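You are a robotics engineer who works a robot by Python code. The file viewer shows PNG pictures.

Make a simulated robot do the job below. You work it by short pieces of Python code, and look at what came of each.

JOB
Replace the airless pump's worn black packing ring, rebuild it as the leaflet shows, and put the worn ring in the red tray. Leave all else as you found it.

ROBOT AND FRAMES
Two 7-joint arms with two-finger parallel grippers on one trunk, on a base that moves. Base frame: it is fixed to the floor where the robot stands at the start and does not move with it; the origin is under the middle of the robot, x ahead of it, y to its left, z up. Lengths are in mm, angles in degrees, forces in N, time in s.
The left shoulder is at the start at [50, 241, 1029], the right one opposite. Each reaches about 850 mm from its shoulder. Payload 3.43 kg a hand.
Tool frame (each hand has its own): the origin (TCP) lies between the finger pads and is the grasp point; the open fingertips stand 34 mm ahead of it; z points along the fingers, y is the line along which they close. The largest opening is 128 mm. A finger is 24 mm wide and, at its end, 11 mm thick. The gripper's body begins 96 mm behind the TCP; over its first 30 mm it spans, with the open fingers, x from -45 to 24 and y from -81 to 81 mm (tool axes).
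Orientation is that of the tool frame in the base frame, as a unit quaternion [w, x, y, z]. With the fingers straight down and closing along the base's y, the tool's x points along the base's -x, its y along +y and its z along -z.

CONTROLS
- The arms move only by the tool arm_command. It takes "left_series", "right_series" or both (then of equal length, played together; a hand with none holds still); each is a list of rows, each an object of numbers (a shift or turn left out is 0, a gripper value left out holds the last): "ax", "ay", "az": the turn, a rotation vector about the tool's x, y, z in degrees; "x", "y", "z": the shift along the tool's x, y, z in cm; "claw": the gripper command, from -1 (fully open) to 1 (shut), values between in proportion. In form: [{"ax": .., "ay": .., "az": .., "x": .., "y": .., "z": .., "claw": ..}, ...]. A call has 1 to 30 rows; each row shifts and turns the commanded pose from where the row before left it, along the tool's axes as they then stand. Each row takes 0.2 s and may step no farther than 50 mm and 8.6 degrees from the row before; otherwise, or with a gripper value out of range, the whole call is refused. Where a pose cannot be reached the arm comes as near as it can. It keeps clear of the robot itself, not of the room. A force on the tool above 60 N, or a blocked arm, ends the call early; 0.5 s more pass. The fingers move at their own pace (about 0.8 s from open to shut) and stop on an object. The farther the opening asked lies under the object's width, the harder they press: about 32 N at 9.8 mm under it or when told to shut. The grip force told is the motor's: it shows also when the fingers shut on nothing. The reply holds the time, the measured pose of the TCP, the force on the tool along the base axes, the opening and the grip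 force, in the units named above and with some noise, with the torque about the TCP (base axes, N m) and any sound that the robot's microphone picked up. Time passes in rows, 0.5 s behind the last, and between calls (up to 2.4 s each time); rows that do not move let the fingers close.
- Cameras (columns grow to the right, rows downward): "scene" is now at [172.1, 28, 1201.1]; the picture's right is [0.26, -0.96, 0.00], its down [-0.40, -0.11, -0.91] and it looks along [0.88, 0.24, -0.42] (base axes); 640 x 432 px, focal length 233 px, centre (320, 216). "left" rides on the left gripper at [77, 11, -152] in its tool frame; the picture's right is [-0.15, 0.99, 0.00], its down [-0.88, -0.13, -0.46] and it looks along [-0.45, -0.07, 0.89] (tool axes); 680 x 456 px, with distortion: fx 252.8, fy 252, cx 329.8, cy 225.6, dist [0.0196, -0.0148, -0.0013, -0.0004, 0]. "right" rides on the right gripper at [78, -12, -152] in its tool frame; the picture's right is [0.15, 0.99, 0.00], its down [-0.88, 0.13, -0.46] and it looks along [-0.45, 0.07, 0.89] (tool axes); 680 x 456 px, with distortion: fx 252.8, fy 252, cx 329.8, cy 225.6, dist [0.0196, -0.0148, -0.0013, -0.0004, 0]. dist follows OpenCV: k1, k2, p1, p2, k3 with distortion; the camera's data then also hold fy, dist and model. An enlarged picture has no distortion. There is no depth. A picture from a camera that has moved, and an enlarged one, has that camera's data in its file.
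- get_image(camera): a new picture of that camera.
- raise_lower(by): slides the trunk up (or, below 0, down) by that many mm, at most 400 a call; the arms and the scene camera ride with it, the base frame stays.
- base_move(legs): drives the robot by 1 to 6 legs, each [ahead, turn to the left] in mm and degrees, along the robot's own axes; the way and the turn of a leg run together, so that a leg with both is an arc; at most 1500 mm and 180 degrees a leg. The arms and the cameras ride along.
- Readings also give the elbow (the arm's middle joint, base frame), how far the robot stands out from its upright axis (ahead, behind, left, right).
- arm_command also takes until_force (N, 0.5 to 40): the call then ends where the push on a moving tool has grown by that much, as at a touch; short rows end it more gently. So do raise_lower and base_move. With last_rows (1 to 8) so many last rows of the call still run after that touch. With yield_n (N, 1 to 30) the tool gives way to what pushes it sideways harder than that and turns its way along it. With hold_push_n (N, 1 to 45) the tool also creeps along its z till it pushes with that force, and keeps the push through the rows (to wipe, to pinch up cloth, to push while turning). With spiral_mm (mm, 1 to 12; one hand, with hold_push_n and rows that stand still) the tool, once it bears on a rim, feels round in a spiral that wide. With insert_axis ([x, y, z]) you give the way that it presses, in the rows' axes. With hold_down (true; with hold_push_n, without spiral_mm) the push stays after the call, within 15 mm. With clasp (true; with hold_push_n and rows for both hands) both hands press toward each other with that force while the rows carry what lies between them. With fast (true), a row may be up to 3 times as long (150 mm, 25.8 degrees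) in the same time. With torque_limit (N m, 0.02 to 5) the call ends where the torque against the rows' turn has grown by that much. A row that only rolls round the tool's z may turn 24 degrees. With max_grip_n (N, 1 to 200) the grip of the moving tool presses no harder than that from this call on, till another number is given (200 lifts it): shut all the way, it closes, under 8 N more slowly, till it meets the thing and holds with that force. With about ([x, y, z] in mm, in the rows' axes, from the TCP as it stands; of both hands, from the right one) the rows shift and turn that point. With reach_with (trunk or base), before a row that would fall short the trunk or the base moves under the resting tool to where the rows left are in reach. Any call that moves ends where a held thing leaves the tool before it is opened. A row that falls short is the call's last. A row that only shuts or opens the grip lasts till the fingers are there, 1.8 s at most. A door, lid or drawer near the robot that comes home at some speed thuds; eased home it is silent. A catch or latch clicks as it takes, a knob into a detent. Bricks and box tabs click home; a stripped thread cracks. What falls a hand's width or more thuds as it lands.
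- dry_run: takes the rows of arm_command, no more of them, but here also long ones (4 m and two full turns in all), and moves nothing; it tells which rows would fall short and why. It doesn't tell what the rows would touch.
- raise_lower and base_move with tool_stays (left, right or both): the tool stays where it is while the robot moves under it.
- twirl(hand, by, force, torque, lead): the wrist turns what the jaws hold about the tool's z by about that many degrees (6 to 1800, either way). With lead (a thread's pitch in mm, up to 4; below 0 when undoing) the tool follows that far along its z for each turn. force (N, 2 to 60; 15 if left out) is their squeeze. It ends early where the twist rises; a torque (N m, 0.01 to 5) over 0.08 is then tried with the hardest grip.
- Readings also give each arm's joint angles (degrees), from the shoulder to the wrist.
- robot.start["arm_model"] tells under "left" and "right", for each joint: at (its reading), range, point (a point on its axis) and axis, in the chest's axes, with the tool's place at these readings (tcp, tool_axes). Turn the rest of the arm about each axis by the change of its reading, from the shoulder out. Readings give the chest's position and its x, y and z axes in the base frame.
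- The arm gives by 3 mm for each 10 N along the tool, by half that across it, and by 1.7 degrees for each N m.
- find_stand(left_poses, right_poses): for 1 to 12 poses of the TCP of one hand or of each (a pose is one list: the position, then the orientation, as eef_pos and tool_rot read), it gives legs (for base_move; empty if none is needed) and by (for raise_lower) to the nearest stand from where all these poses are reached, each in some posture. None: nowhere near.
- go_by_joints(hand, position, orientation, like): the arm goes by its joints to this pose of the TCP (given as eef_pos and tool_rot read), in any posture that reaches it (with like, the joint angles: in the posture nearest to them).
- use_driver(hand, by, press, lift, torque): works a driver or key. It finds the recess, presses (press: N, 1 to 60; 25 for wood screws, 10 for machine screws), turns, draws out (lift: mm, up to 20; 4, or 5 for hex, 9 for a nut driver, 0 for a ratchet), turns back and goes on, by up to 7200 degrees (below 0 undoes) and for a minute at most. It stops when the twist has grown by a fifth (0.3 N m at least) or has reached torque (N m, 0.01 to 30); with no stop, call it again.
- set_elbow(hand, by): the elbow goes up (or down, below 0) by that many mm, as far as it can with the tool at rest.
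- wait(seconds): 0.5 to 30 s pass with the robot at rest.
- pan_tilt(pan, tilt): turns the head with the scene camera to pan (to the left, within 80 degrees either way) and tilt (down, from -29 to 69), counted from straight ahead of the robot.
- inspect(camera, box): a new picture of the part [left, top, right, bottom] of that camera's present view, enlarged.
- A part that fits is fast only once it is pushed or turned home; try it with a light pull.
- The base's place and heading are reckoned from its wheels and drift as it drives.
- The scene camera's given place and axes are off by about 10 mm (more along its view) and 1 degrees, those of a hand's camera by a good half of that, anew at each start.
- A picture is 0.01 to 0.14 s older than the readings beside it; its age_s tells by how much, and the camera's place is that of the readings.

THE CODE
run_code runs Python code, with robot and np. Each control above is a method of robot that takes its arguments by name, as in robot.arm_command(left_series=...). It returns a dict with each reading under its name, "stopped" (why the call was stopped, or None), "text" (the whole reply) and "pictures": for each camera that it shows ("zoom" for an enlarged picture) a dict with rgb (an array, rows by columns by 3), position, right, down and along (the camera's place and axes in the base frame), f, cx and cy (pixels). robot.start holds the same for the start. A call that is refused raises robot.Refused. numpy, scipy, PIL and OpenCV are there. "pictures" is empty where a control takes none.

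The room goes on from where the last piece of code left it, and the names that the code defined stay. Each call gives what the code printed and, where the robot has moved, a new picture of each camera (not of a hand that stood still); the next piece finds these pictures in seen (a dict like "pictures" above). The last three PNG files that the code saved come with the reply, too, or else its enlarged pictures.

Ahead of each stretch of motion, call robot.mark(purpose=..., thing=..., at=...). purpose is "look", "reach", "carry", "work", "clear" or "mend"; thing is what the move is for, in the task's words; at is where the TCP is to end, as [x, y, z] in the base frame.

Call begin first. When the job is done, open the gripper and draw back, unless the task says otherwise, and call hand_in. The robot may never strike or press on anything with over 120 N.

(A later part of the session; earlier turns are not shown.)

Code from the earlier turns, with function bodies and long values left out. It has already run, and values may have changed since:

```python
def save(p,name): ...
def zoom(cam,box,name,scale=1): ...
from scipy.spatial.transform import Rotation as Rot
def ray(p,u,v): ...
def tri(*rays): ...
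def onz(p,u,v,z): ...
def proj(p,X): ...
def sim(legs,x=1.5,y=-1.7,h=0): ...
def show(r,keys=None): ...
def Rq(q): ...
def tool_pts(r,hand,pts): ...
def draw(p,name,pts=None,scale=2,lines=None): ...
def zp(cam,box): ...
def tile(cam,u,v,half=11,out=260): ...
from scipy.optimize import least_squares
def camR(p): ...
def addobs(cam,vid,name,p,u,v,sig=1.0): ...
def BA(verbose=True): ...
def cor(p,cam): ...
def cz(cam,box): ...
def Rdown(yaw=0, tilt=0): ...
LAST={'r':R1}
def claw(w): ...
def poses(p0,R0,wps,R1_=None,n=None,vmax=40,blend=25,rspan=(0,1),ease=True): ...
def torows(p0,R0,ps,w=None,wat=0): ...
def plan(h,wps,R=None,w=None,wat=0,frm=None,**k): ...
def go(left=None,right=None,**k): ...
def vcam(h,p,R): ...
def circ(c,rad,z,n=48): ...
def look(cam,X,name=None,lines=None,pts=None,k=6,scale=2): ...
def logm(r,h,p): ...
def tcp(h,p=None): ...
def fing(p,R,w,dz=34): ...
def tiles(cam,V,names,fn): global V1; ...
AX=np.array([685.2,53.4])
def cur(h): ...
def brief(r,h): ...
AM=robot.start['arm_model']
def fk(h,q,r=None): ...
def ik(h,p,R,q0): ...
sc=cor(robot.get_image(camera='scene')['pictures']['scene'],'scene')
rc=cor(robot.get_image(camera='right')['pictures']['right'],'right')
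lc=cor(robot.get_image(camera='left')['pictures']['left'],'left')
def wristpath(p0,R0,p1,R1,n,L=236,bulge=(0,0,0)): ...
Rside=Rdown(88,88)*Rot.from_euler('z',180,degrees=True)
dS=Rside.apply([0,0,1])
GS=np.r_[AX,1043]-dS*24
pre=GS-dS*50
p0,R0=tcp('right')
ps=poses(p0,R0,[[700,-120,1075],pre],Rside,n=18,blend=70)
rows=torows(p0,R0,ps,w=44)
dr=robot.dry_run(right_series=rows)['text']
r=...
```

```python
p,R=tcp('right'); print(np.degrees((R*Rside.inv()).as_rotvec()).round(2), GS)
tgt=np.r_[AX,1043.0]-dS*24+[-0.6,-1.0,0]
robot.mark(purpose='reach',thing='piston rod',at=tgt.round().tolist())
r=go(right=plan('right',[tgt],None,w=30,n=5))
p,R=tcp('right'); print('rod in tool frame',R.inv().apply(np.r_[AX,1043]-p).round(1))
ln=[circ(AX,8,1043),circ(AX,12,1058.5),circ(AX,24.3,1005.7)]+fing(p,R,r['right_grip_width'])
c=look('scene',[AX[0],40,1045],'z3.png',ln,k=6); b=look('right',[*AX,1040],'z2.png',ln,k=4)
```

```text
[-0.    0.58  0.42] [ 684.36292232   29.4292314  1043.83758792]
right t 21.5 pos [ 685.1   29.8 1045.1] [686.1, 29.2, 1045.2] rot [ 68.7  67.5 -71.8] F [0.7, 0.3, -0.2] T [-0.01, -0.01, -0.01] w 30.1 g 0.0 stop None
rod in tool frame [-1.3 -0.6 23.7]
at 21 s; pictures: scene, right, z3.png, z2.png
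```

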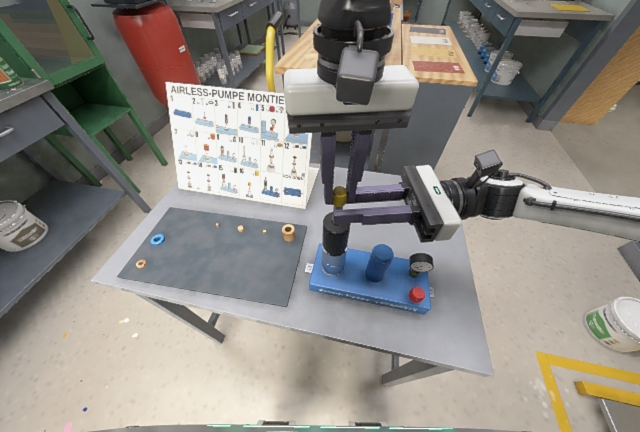

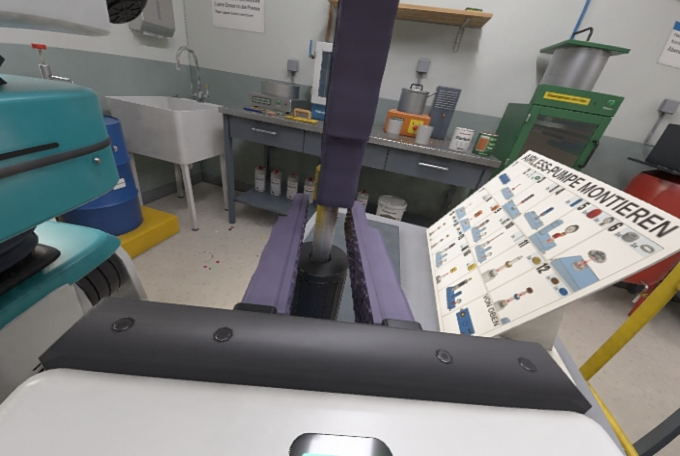

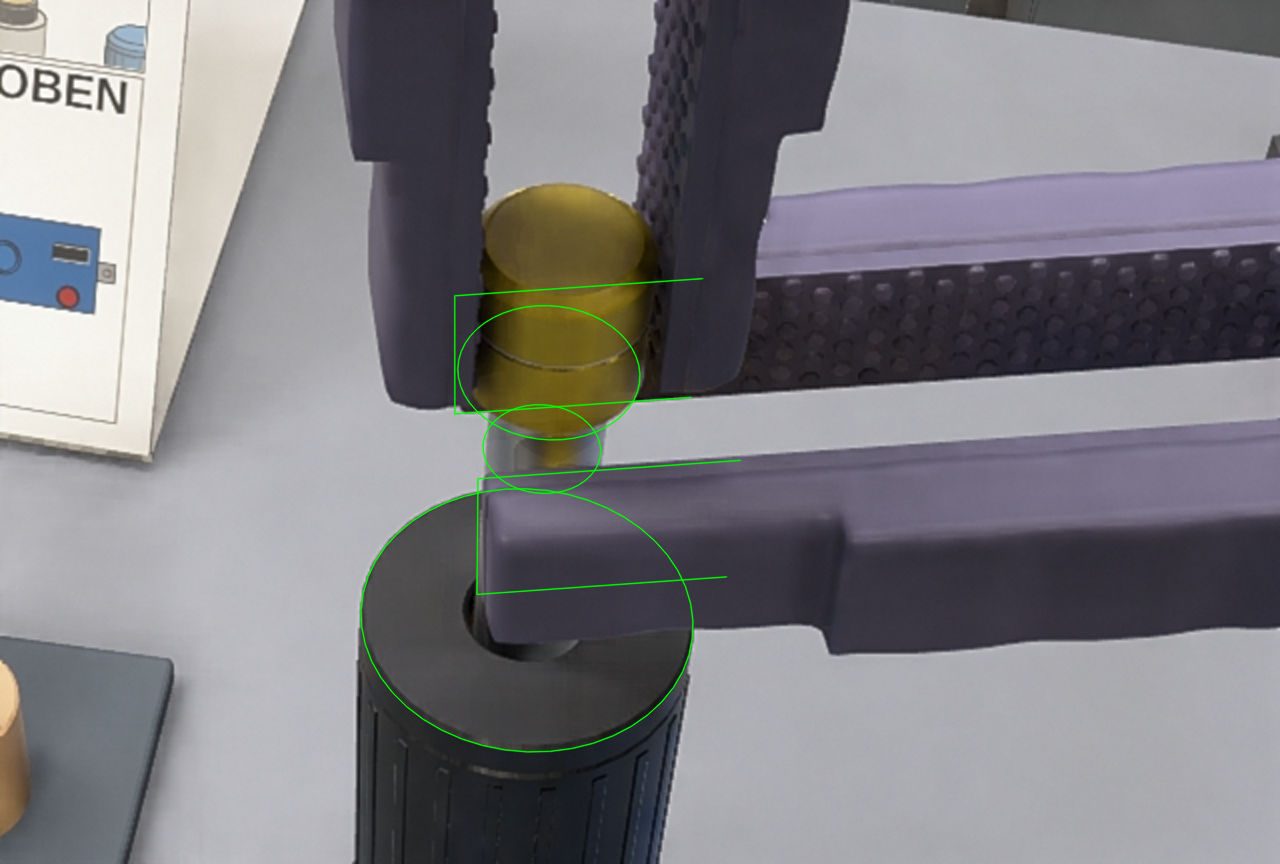

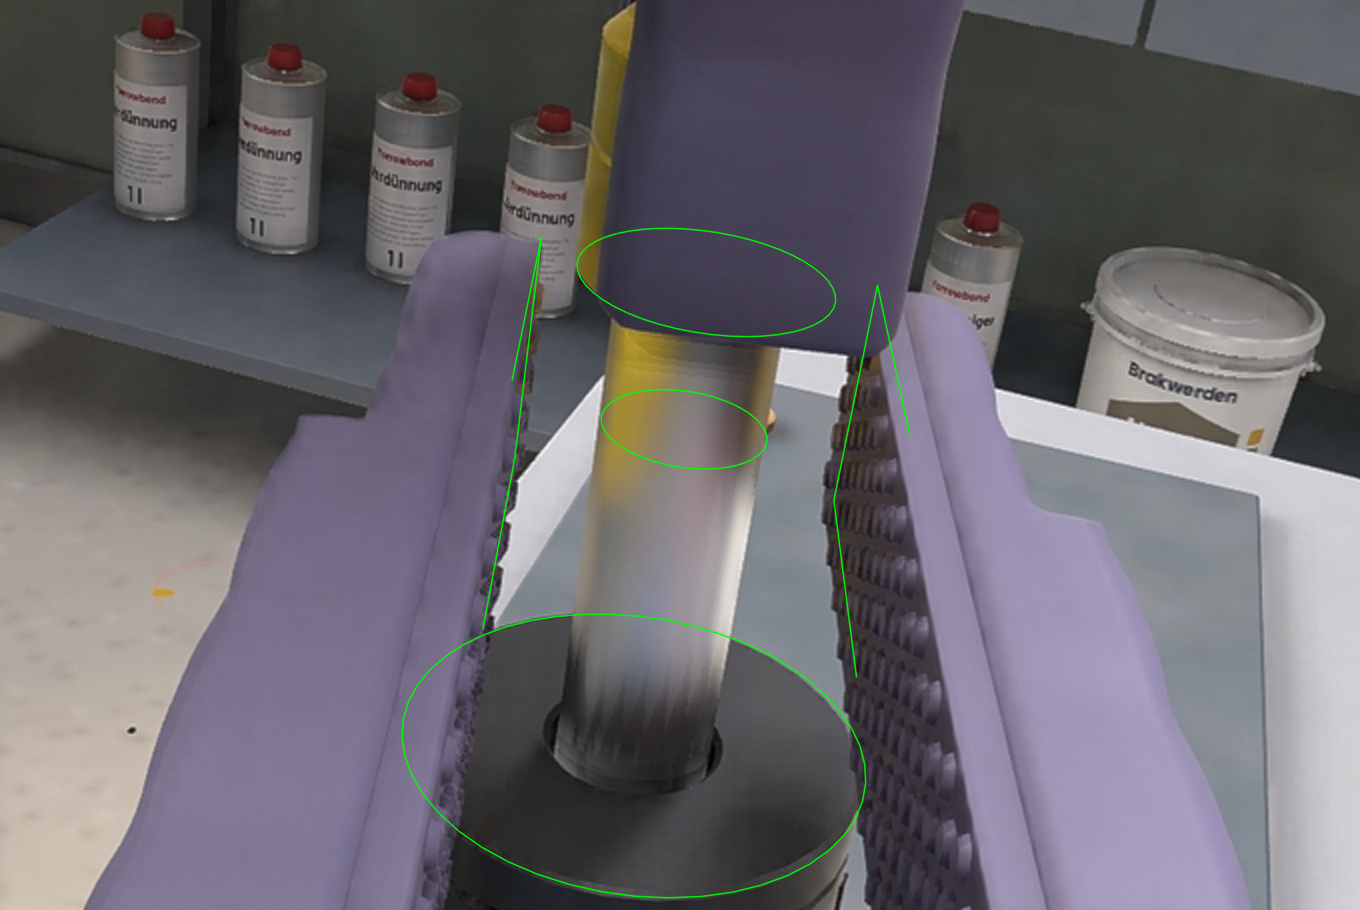

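```python
r=go(right=[dict(x=-0.05,y=-0.04,claw=1.0),dict(claw=1.0),dict(claw=1.0)]); print(r['left_wrist_force'],r['left_eef_pos'])
robot.mark(purpose='work',thing='yellow cap',at=[687,53,1126])
r=go(left=[dict(z=-0.3)]*10,until_force=32); brief(r,'right')
ln=[circ(AX,24.3,1005.7)]
c=look('scene',[AX[0],53,1060],'z3.png',ln,k=6); b=look('right',[*AX,1065],'z2.png',ln,k=4)
```

```text
right t 22.6 pos [ 684.9   28.6 1042.2] [684.8, 30.0, 1044.1] rot [ 68.8  67.4 -71.8] F [0.9, 0.1, 0.6] T [-0.01, -0.02, -0.02] w 15.2 g 31.8 stop None
[-1.2, 0.0, -2.2] [687.6, 52.7, 1096.1]
left t 25.0 pos [ 686.5   53.4 1126.3] [686.0, 53.3, 1128.5] rot [-0.1 -0.   0.2] F [0.0, 0.5, -0.4] T [0.0, 0.01, -0.01] w 22.9 g 31.6 stop None
    ['heard: pop']
right t 25.0 pos [ 684.9   29.4 1043.7] [685.0, 29.8, 1044.3] rot [ 68.9  67.3 -71.6] F [0.6, 0.9, -1.5] T [0.06, -0.09, 0.0] w 15.2 g 31.9 stop None
    ['heard: pop']
at 25 s; pictures: scene, right, left, z3.png, z2.png
```

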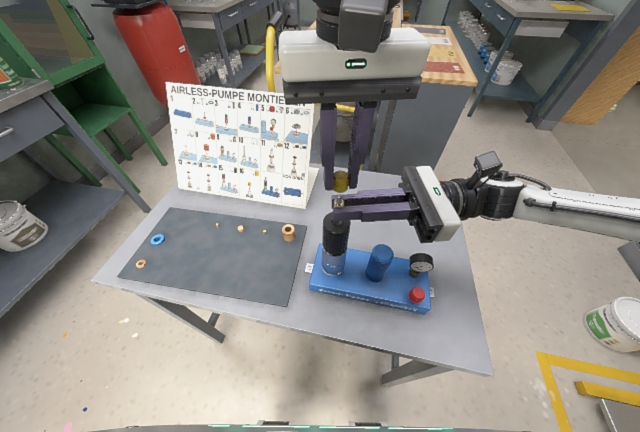

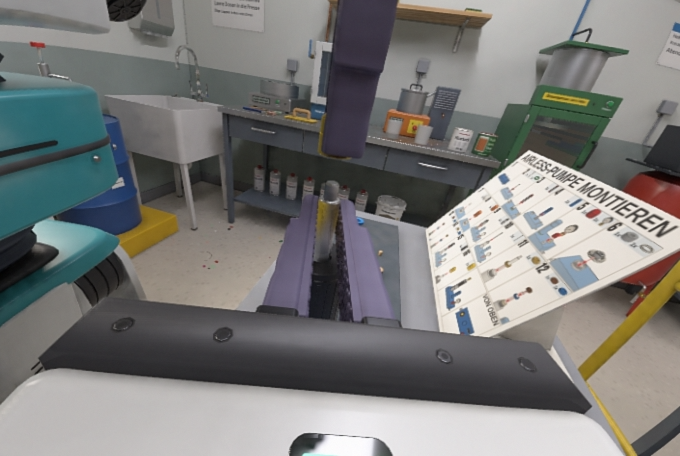

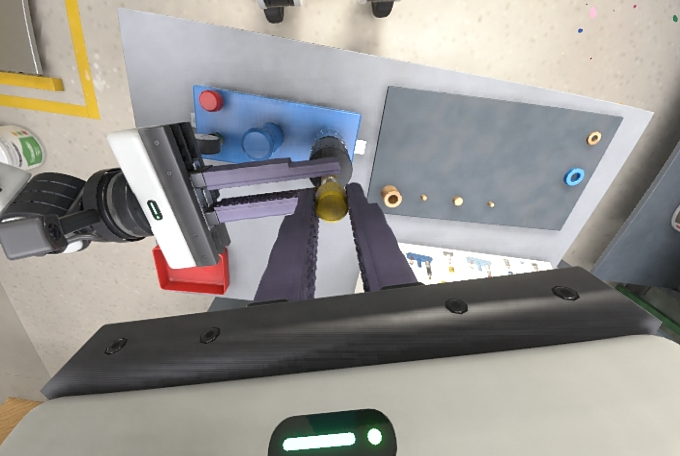

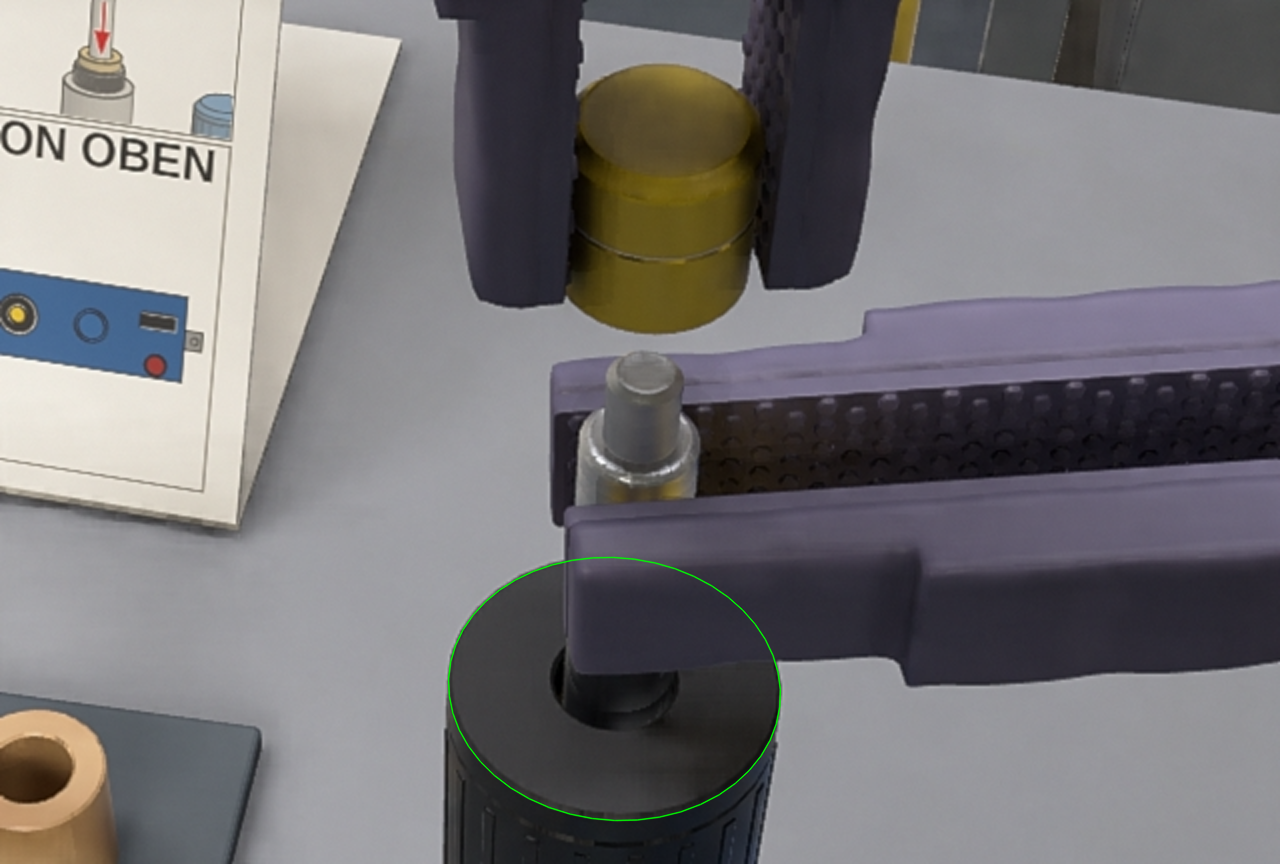

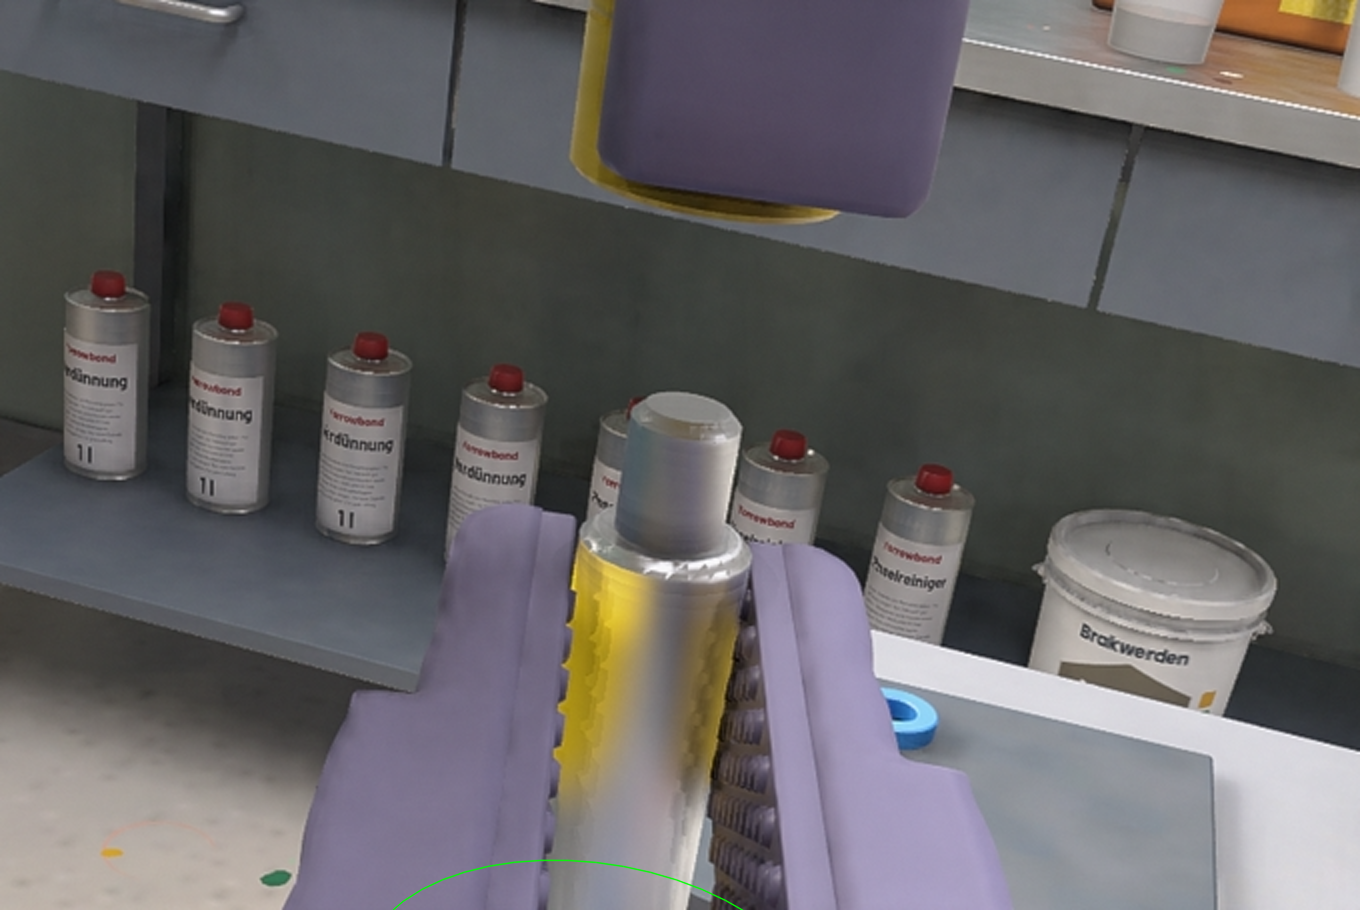

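```python
def lin(h,d,n,R=None):
    R=R or tcp(h)[1]; v=R.inv().apply(np.asarray(d,float))/10/n
    return [dict(x=float(v[0]),y=float(v[1]),z=float(v[2])) for _ in range(n)]
robot.mark(purpose='carry',thing='piston rod',at=[685,29,1019])
r=go(right=lin('right',[0,0,-21],5)+lin('right',[0,0,-5.5],4),until_force=3.5)
ln=[circ(AX,24.3,1005.7),circ(AX,8,1033.5),circ(AX,4,1046.5)]
c=look('scene',[AX[0],53,1030],'z3.png',ln,k=6); b=look('right',[*AX,1030],'z2.png',ln,k=4)
```

```text
right t 27.4 pos [ 684.2   30.1 1020.6] [684.3, 30.1, 1020.1] rot [ 69.   67.2 -71.5] F [1.3, -0.2, -3.0] T [-0.01, -0.04, -0.01] w 15.2 g 32.2 stop stopped in row 9 (right hand): the force on the tool changed by as much as was asked; the commanded pose now lies on the row's line, as far along as the tool got
    ["stopped in row 9 (right hand): the force on the tool changed by as much as was asked; the commanded pose now lies on the row's line, as far along as the tool got"]
at 27 s; pictures: scene, right, z3.png, z2.png
```

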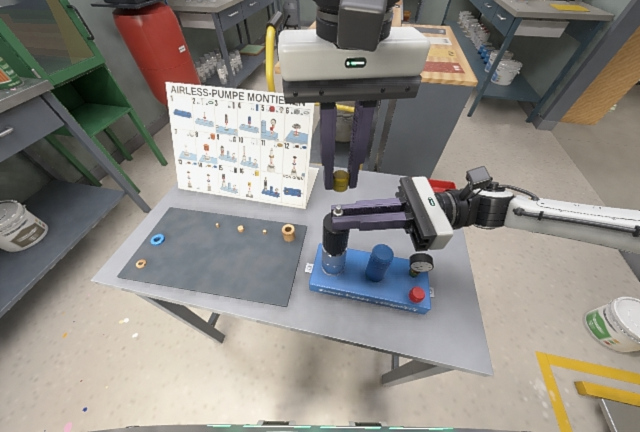

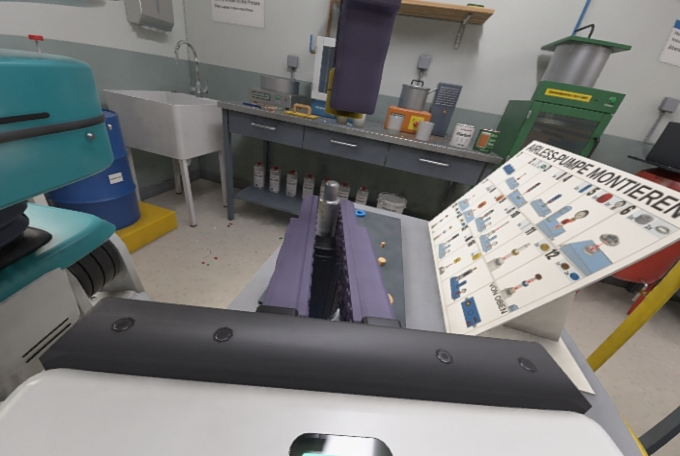

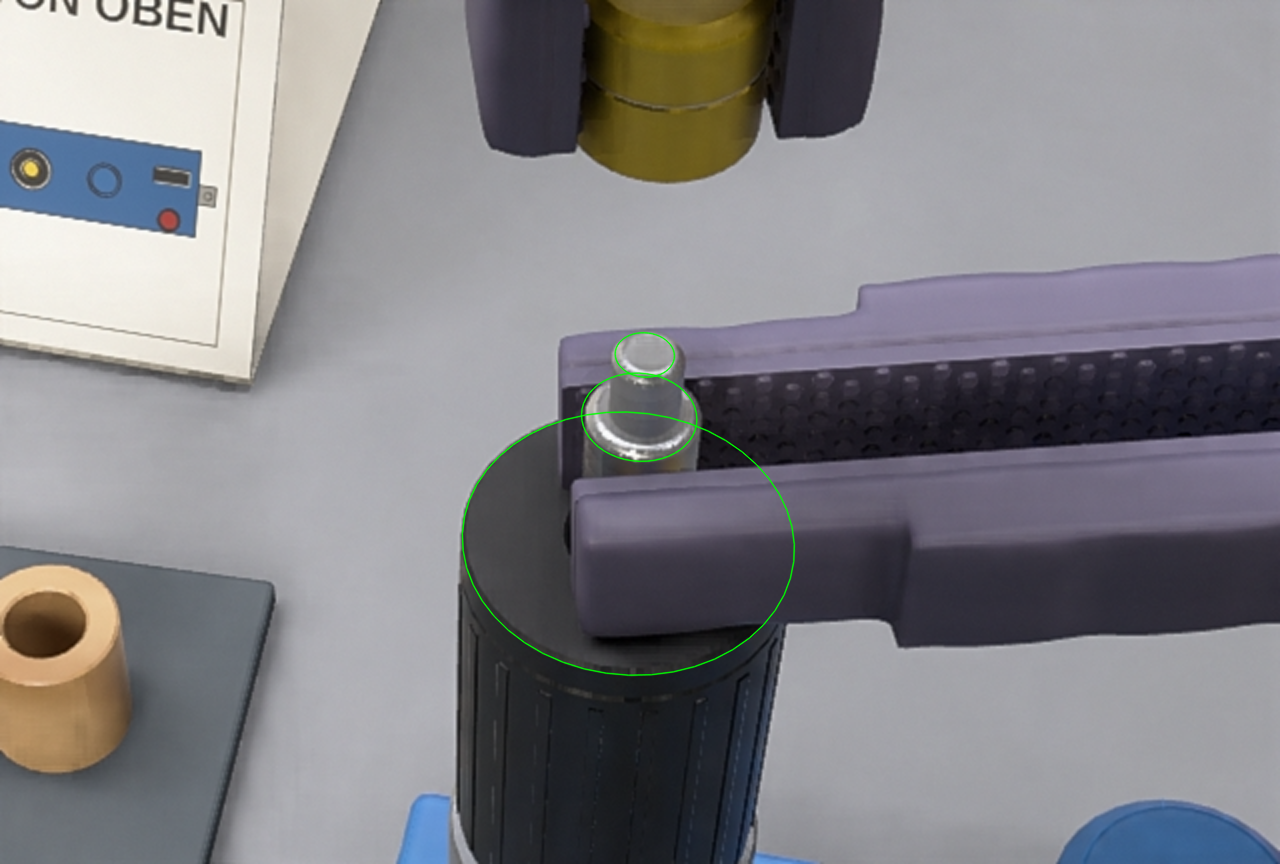

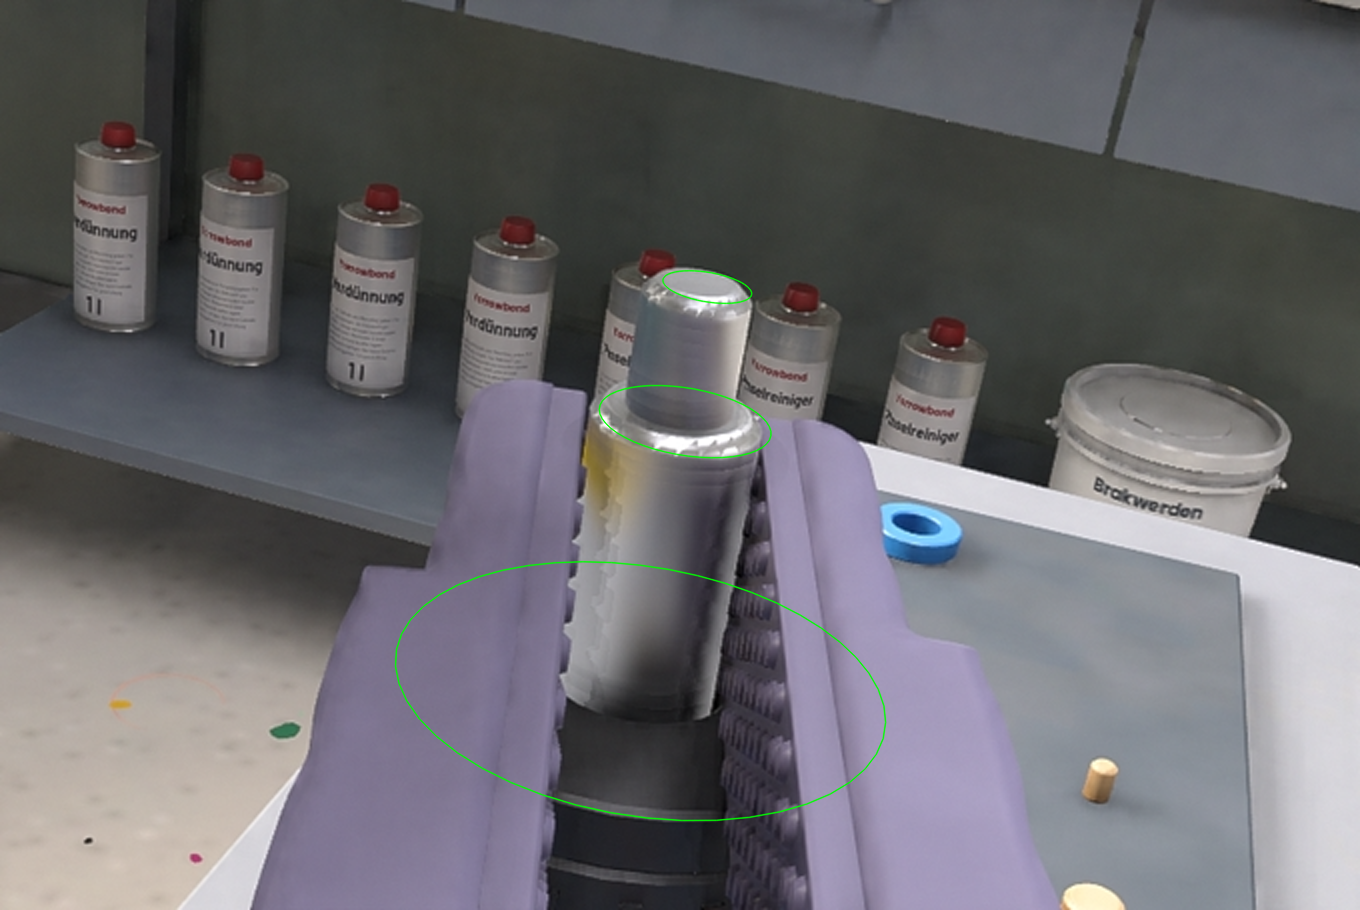

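```python
M0=np.array([613.6,162.3]); E1=np.array([0.9675,-0.253]); E2=np.array([0.253,0.9675]); ZM=807.7
def spot(a,b): return M0+a*E1+b*E2
CAPS=spot(70,200); SLVS=spot(70,130); STKS=spot(70,55)
lr=plan('left',[[CAPS[0]-8,CAPS[1]-40,1090],[*CAPS,960],[*CAPS,853]],Rdown(0),blend=[150,50],vmax=38)
pr_,Rr_=tcp('right')
rr=[dict(x=0.05,claw=claw(44)),dict(x=0.05),dict()]+plan('right',[pr_-dS*90+[0,0,5]],None,n=6)
rr+= [dict() for _ in range(len(lr)-len(rr))]
print(len(lr),robot.dry_run(left_series=lr,right_series=rr)['text'])
robot.mark(purpose='carry',thing='yellow cap',at=[*CAPS.round().tolist(),845])
r=go(left=lr,right=rr)
r=go(left=[dict(z=0.2)]*7,until_force=2.5)
pl_,Rl_=tcp('left'); CAPPOSE=(pl_.copy(),Rl_)
a=look('left',[*CAPS,820],'z1.png',[circ(CAPS,12,ZM)],k=4); c=look('scene',[*CAPS,820],'z3.png',[circ(CAPS,12,ZM)],k=6)
b=look('right',[*AX,985],'z2.png',[circ(AX,24.3,1005.7),circ(AX,24.3,931),circ(AX,4,1046.5)],k=2.5)
```

```text
15 every row is in reach
left t 30.7 pos [730.7 338.  853.4] [732.0, 338.7, 852.9] rot [-0.1 -0.   0.2] F [0.9, -0.5, -0.1] T [0.01, -0.02, -0.01] w 22.9 g 32.0 stop None
right t 30.7 pos [ 680.3  -60.  1029.6] [680.1, -60.4, 1029.4] rot [ 69.1  67.1 -71.6] F [0.1, -0.3, -1.0] T [-0.03, -0.02, 0.01] w 44.4 g 0.1 stop None
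left t 32.4 pos [731.8 338.3 846.1] [731.9, 339.4, 847.1] rot [-0.1 -0.1  0.2] F [-0.1, 1.3, -0.5] T [-0.01, 0.01, 0.02] w 22.9 g 31.9 stop stopped in row 6 (left hand): the force on the tool changed by as much as was asked; the commanded pose now lies on the row's line, as far along as the tool got
    ["stopped in row 6 (left hand): the force on the tool changed by as much as was asked; the commanded pose now lies on the row's line, as far along as the tool got"]
at 32 s; pictures: scene, right, left, z1.png, z3.png, z2.png
```

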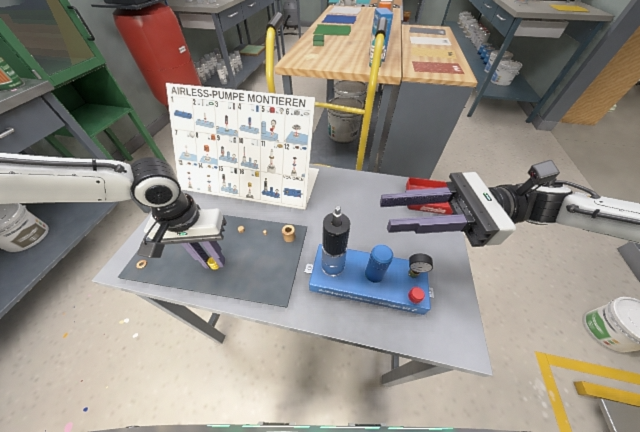

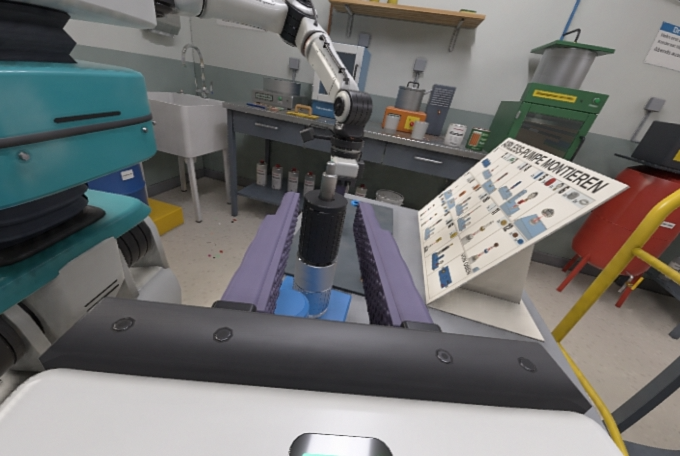

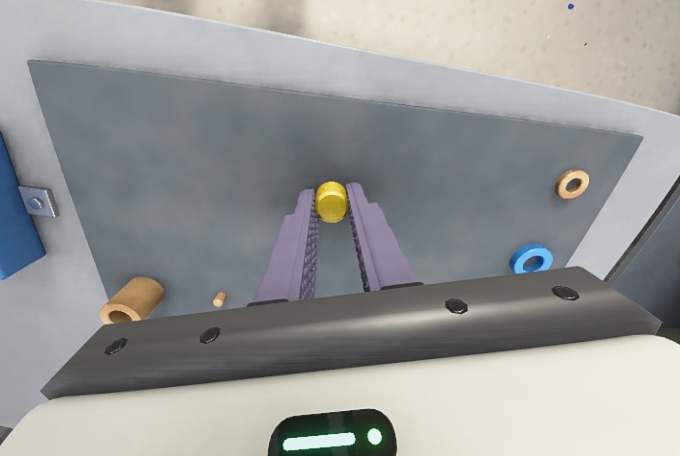

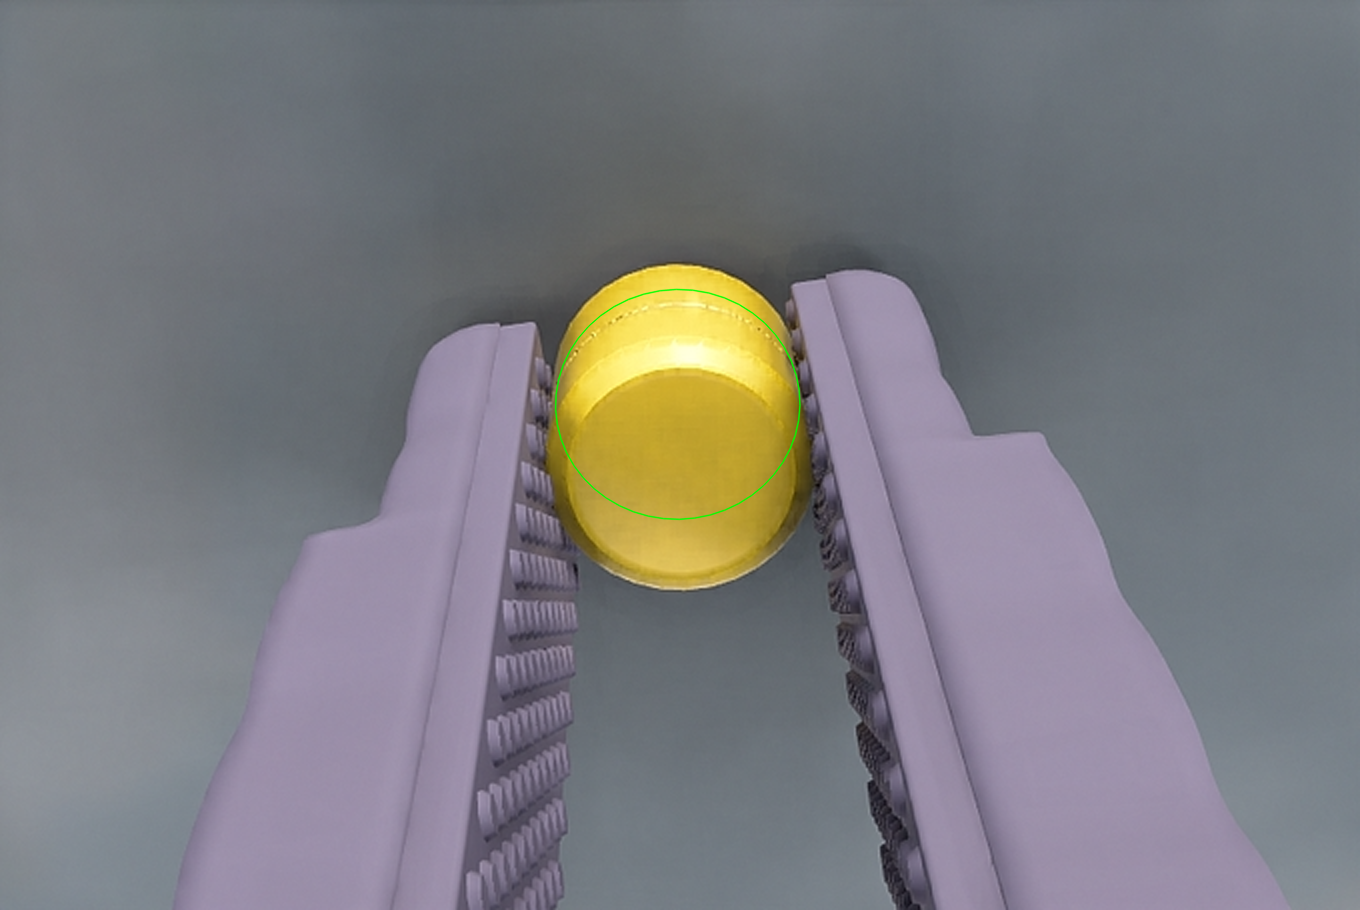

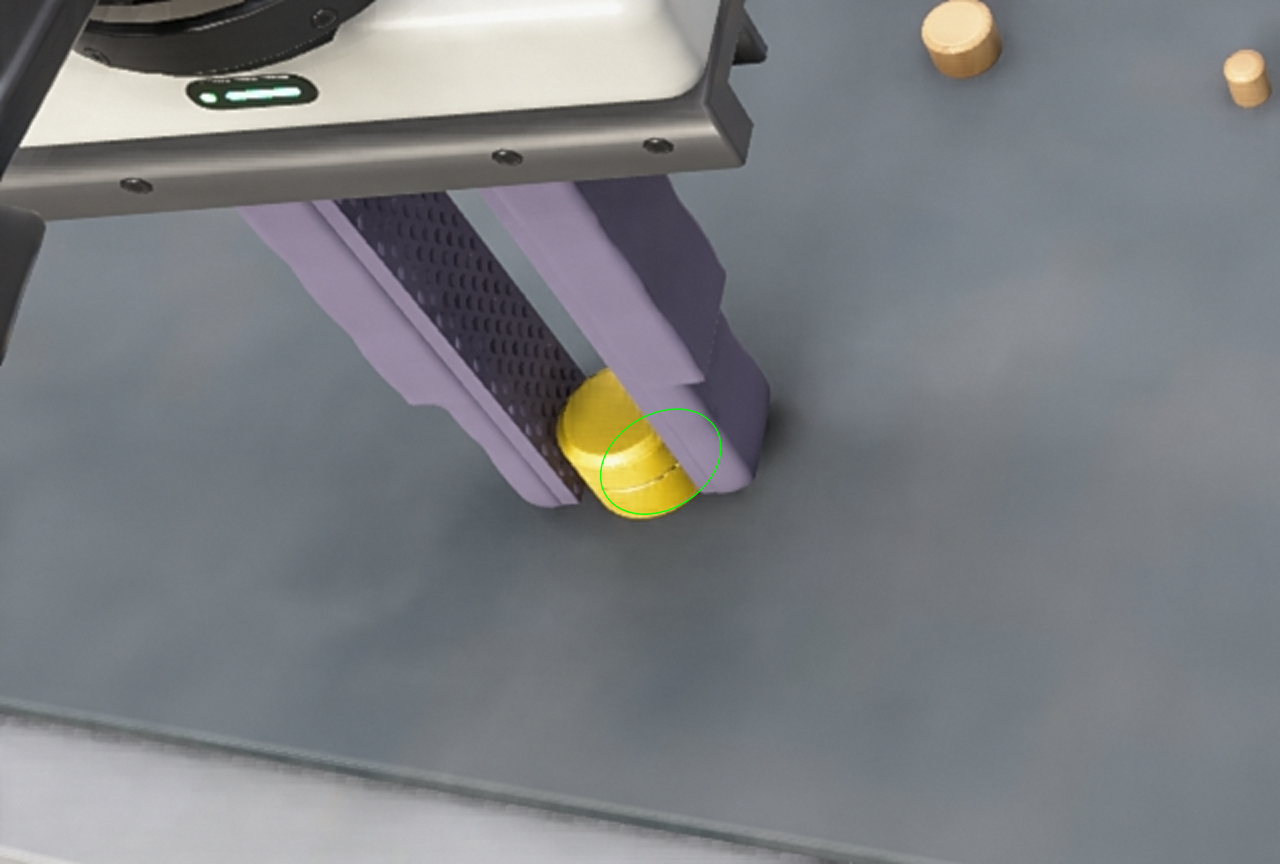

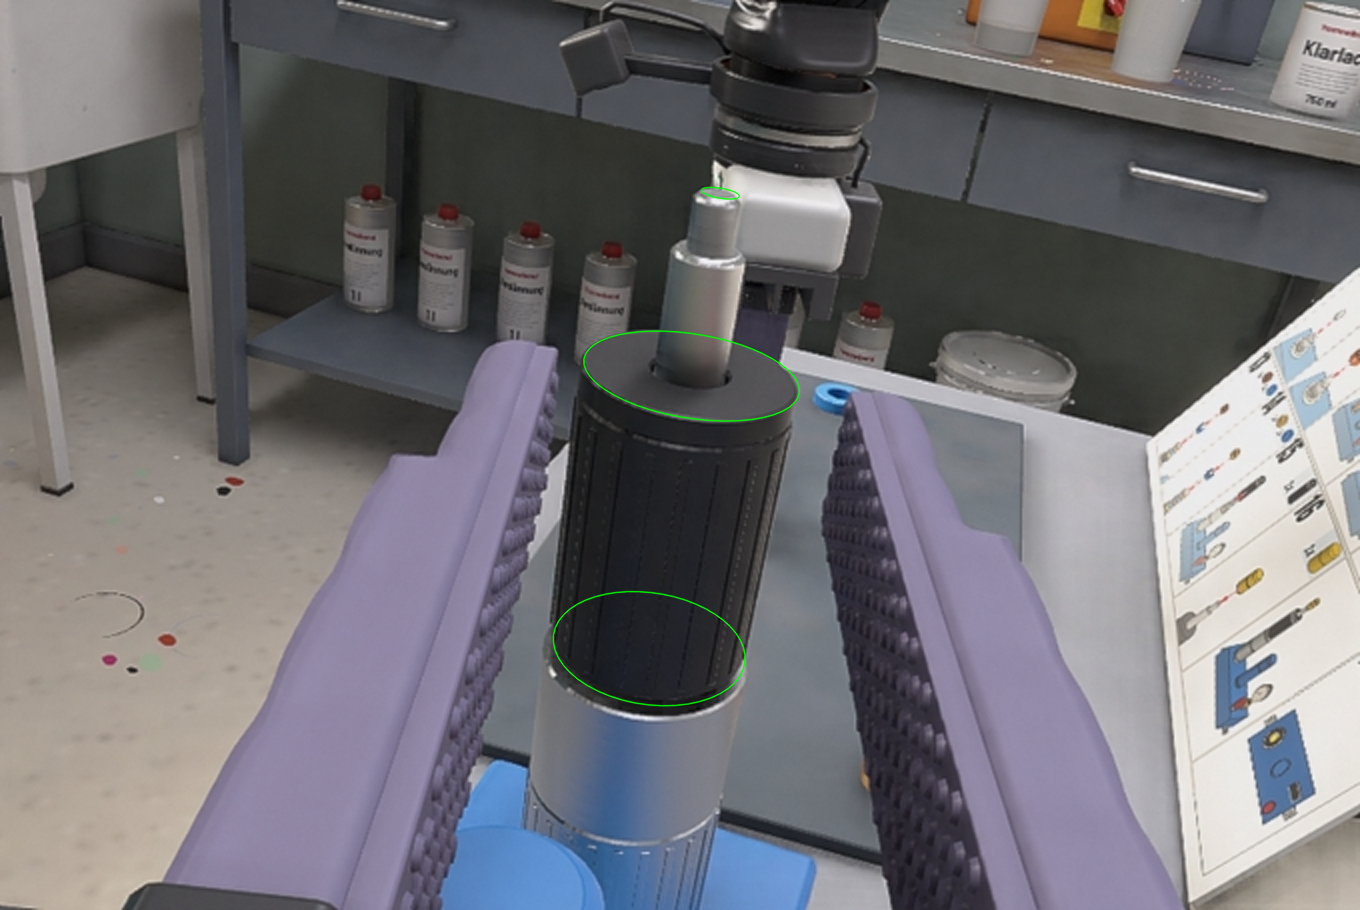

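```python
REFb=b
robot.mark(purpose='reach',thing='black packing nut',at=[685,53,1005])
pl_,Rl_=tcp('left')
rows=[dict(claw=claw(44)),dict()]+plan('left',[[*pl_[:2],960],[700,200,1120],[*AX,1125],[*AX,1052]],Rdown(0),blend=[60,110,45],vmax=40,w=68,wat=3)
print(len(rows))
r=go(left=rows)
p,R=tcp('left')
ln=[circ(AX,24.3,1005.7),circ(AX,4,1046.5),circ(AX,8,1033.5)]
a=look('left',[*AX,1020],'z1.png',ln+fing(p,R,r['left_grip_width']),k=4); b=look('right',[*AX,1020],'z2.png',ln+fing(p,R,r['left_grip_width']),k=4)
```

```text
17
left t 36.7 pos [ 682.6   52.5 1050.5] [683.6, 52.5, 1051.2] rot [ 0.   0.2 -0.3] F [-0.4, -0.1, -0.3] T [0.01, -0.07, -0.02] w 67.7 g 0.1 stop None
at 37 s; pictures: scene, left, z1.png, z2.png
```

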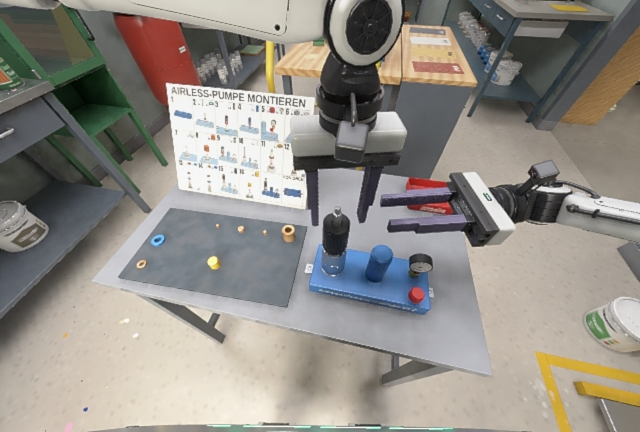

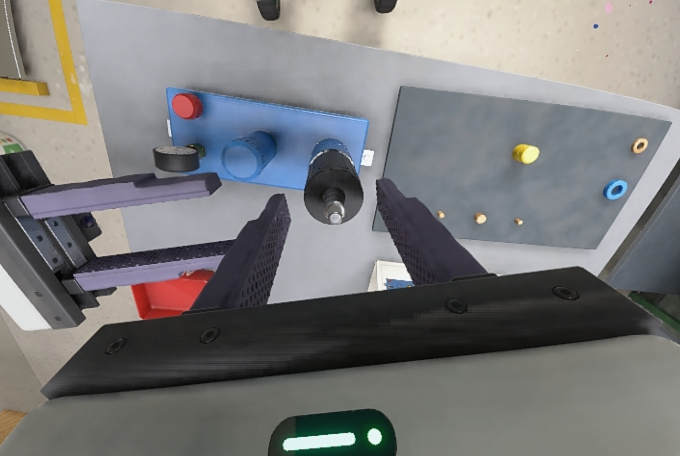

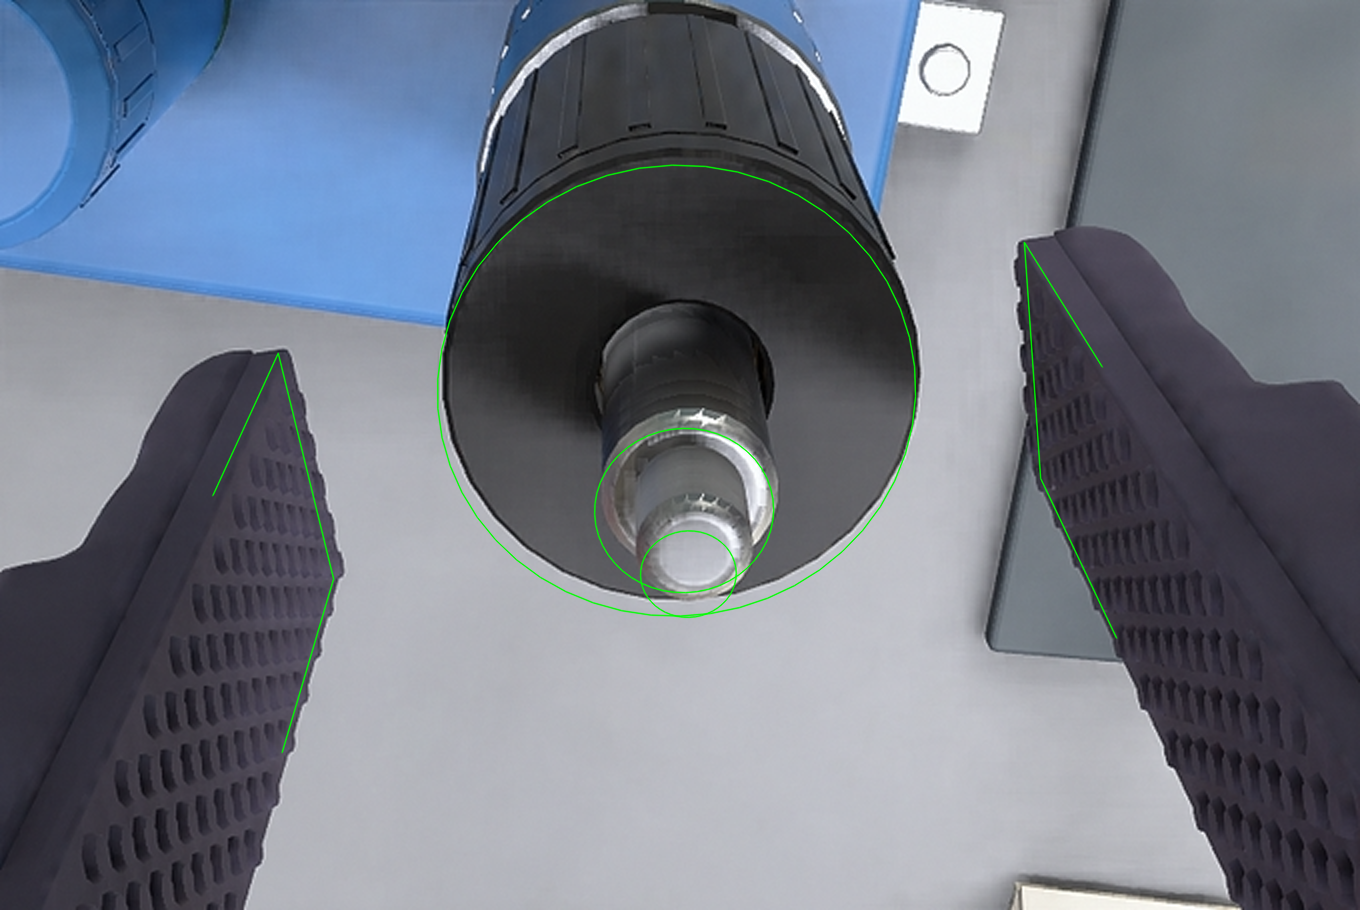

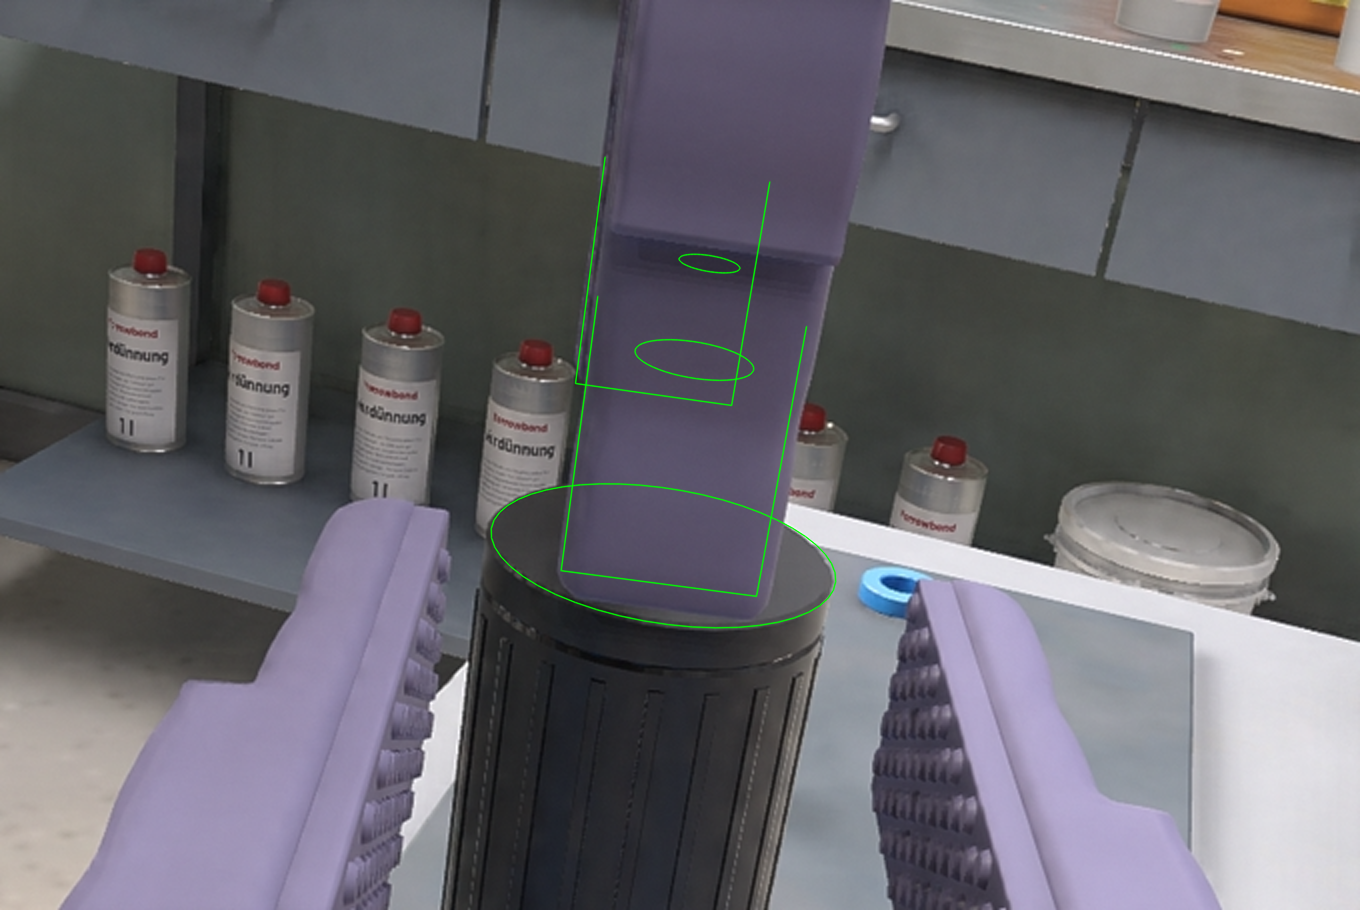

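```python
rows=lin('left',[1.1,1.2,-30],3)+lin('left',[0,0,-12],1)+lin('left',[0,0,-4],1)
rows[1]['claw']=claw(58)
r=go(left=rows+[dict(claw=1.0)])
def camfix(q,h,r):
    # camera pose from the TCP reading instead of the picture's own noisier one
    p,R=tcp(h); q=dict(q); q['position']=q['position']+(np.array(r[h+'_eef_pos'])-p); return q
p,R=tcp('left')
ln=[circ(p,24.3,1005.7),circ(p,4,1046.5),circ(p,8,1033.5)]
a=look('left',[*AX,1020],'z1.png',ln,k=3.5); b=look('right',[*AX,985],'z2.png',[circ(AX,24.3,931)],k=3.5)
```

```text
left t 39.0 pos [ 685.8   52.6 1004.5] [684.4, 54.6, 1004.6] rot [-0.1  0.1 -0.4] F [-0.4, -2.7, -0.5] T [-0.21, 0.05, -0.02] w 47.4 g 32.0 stop None
at 39 s; pictures: scene, left, z1.png, z2.png
```

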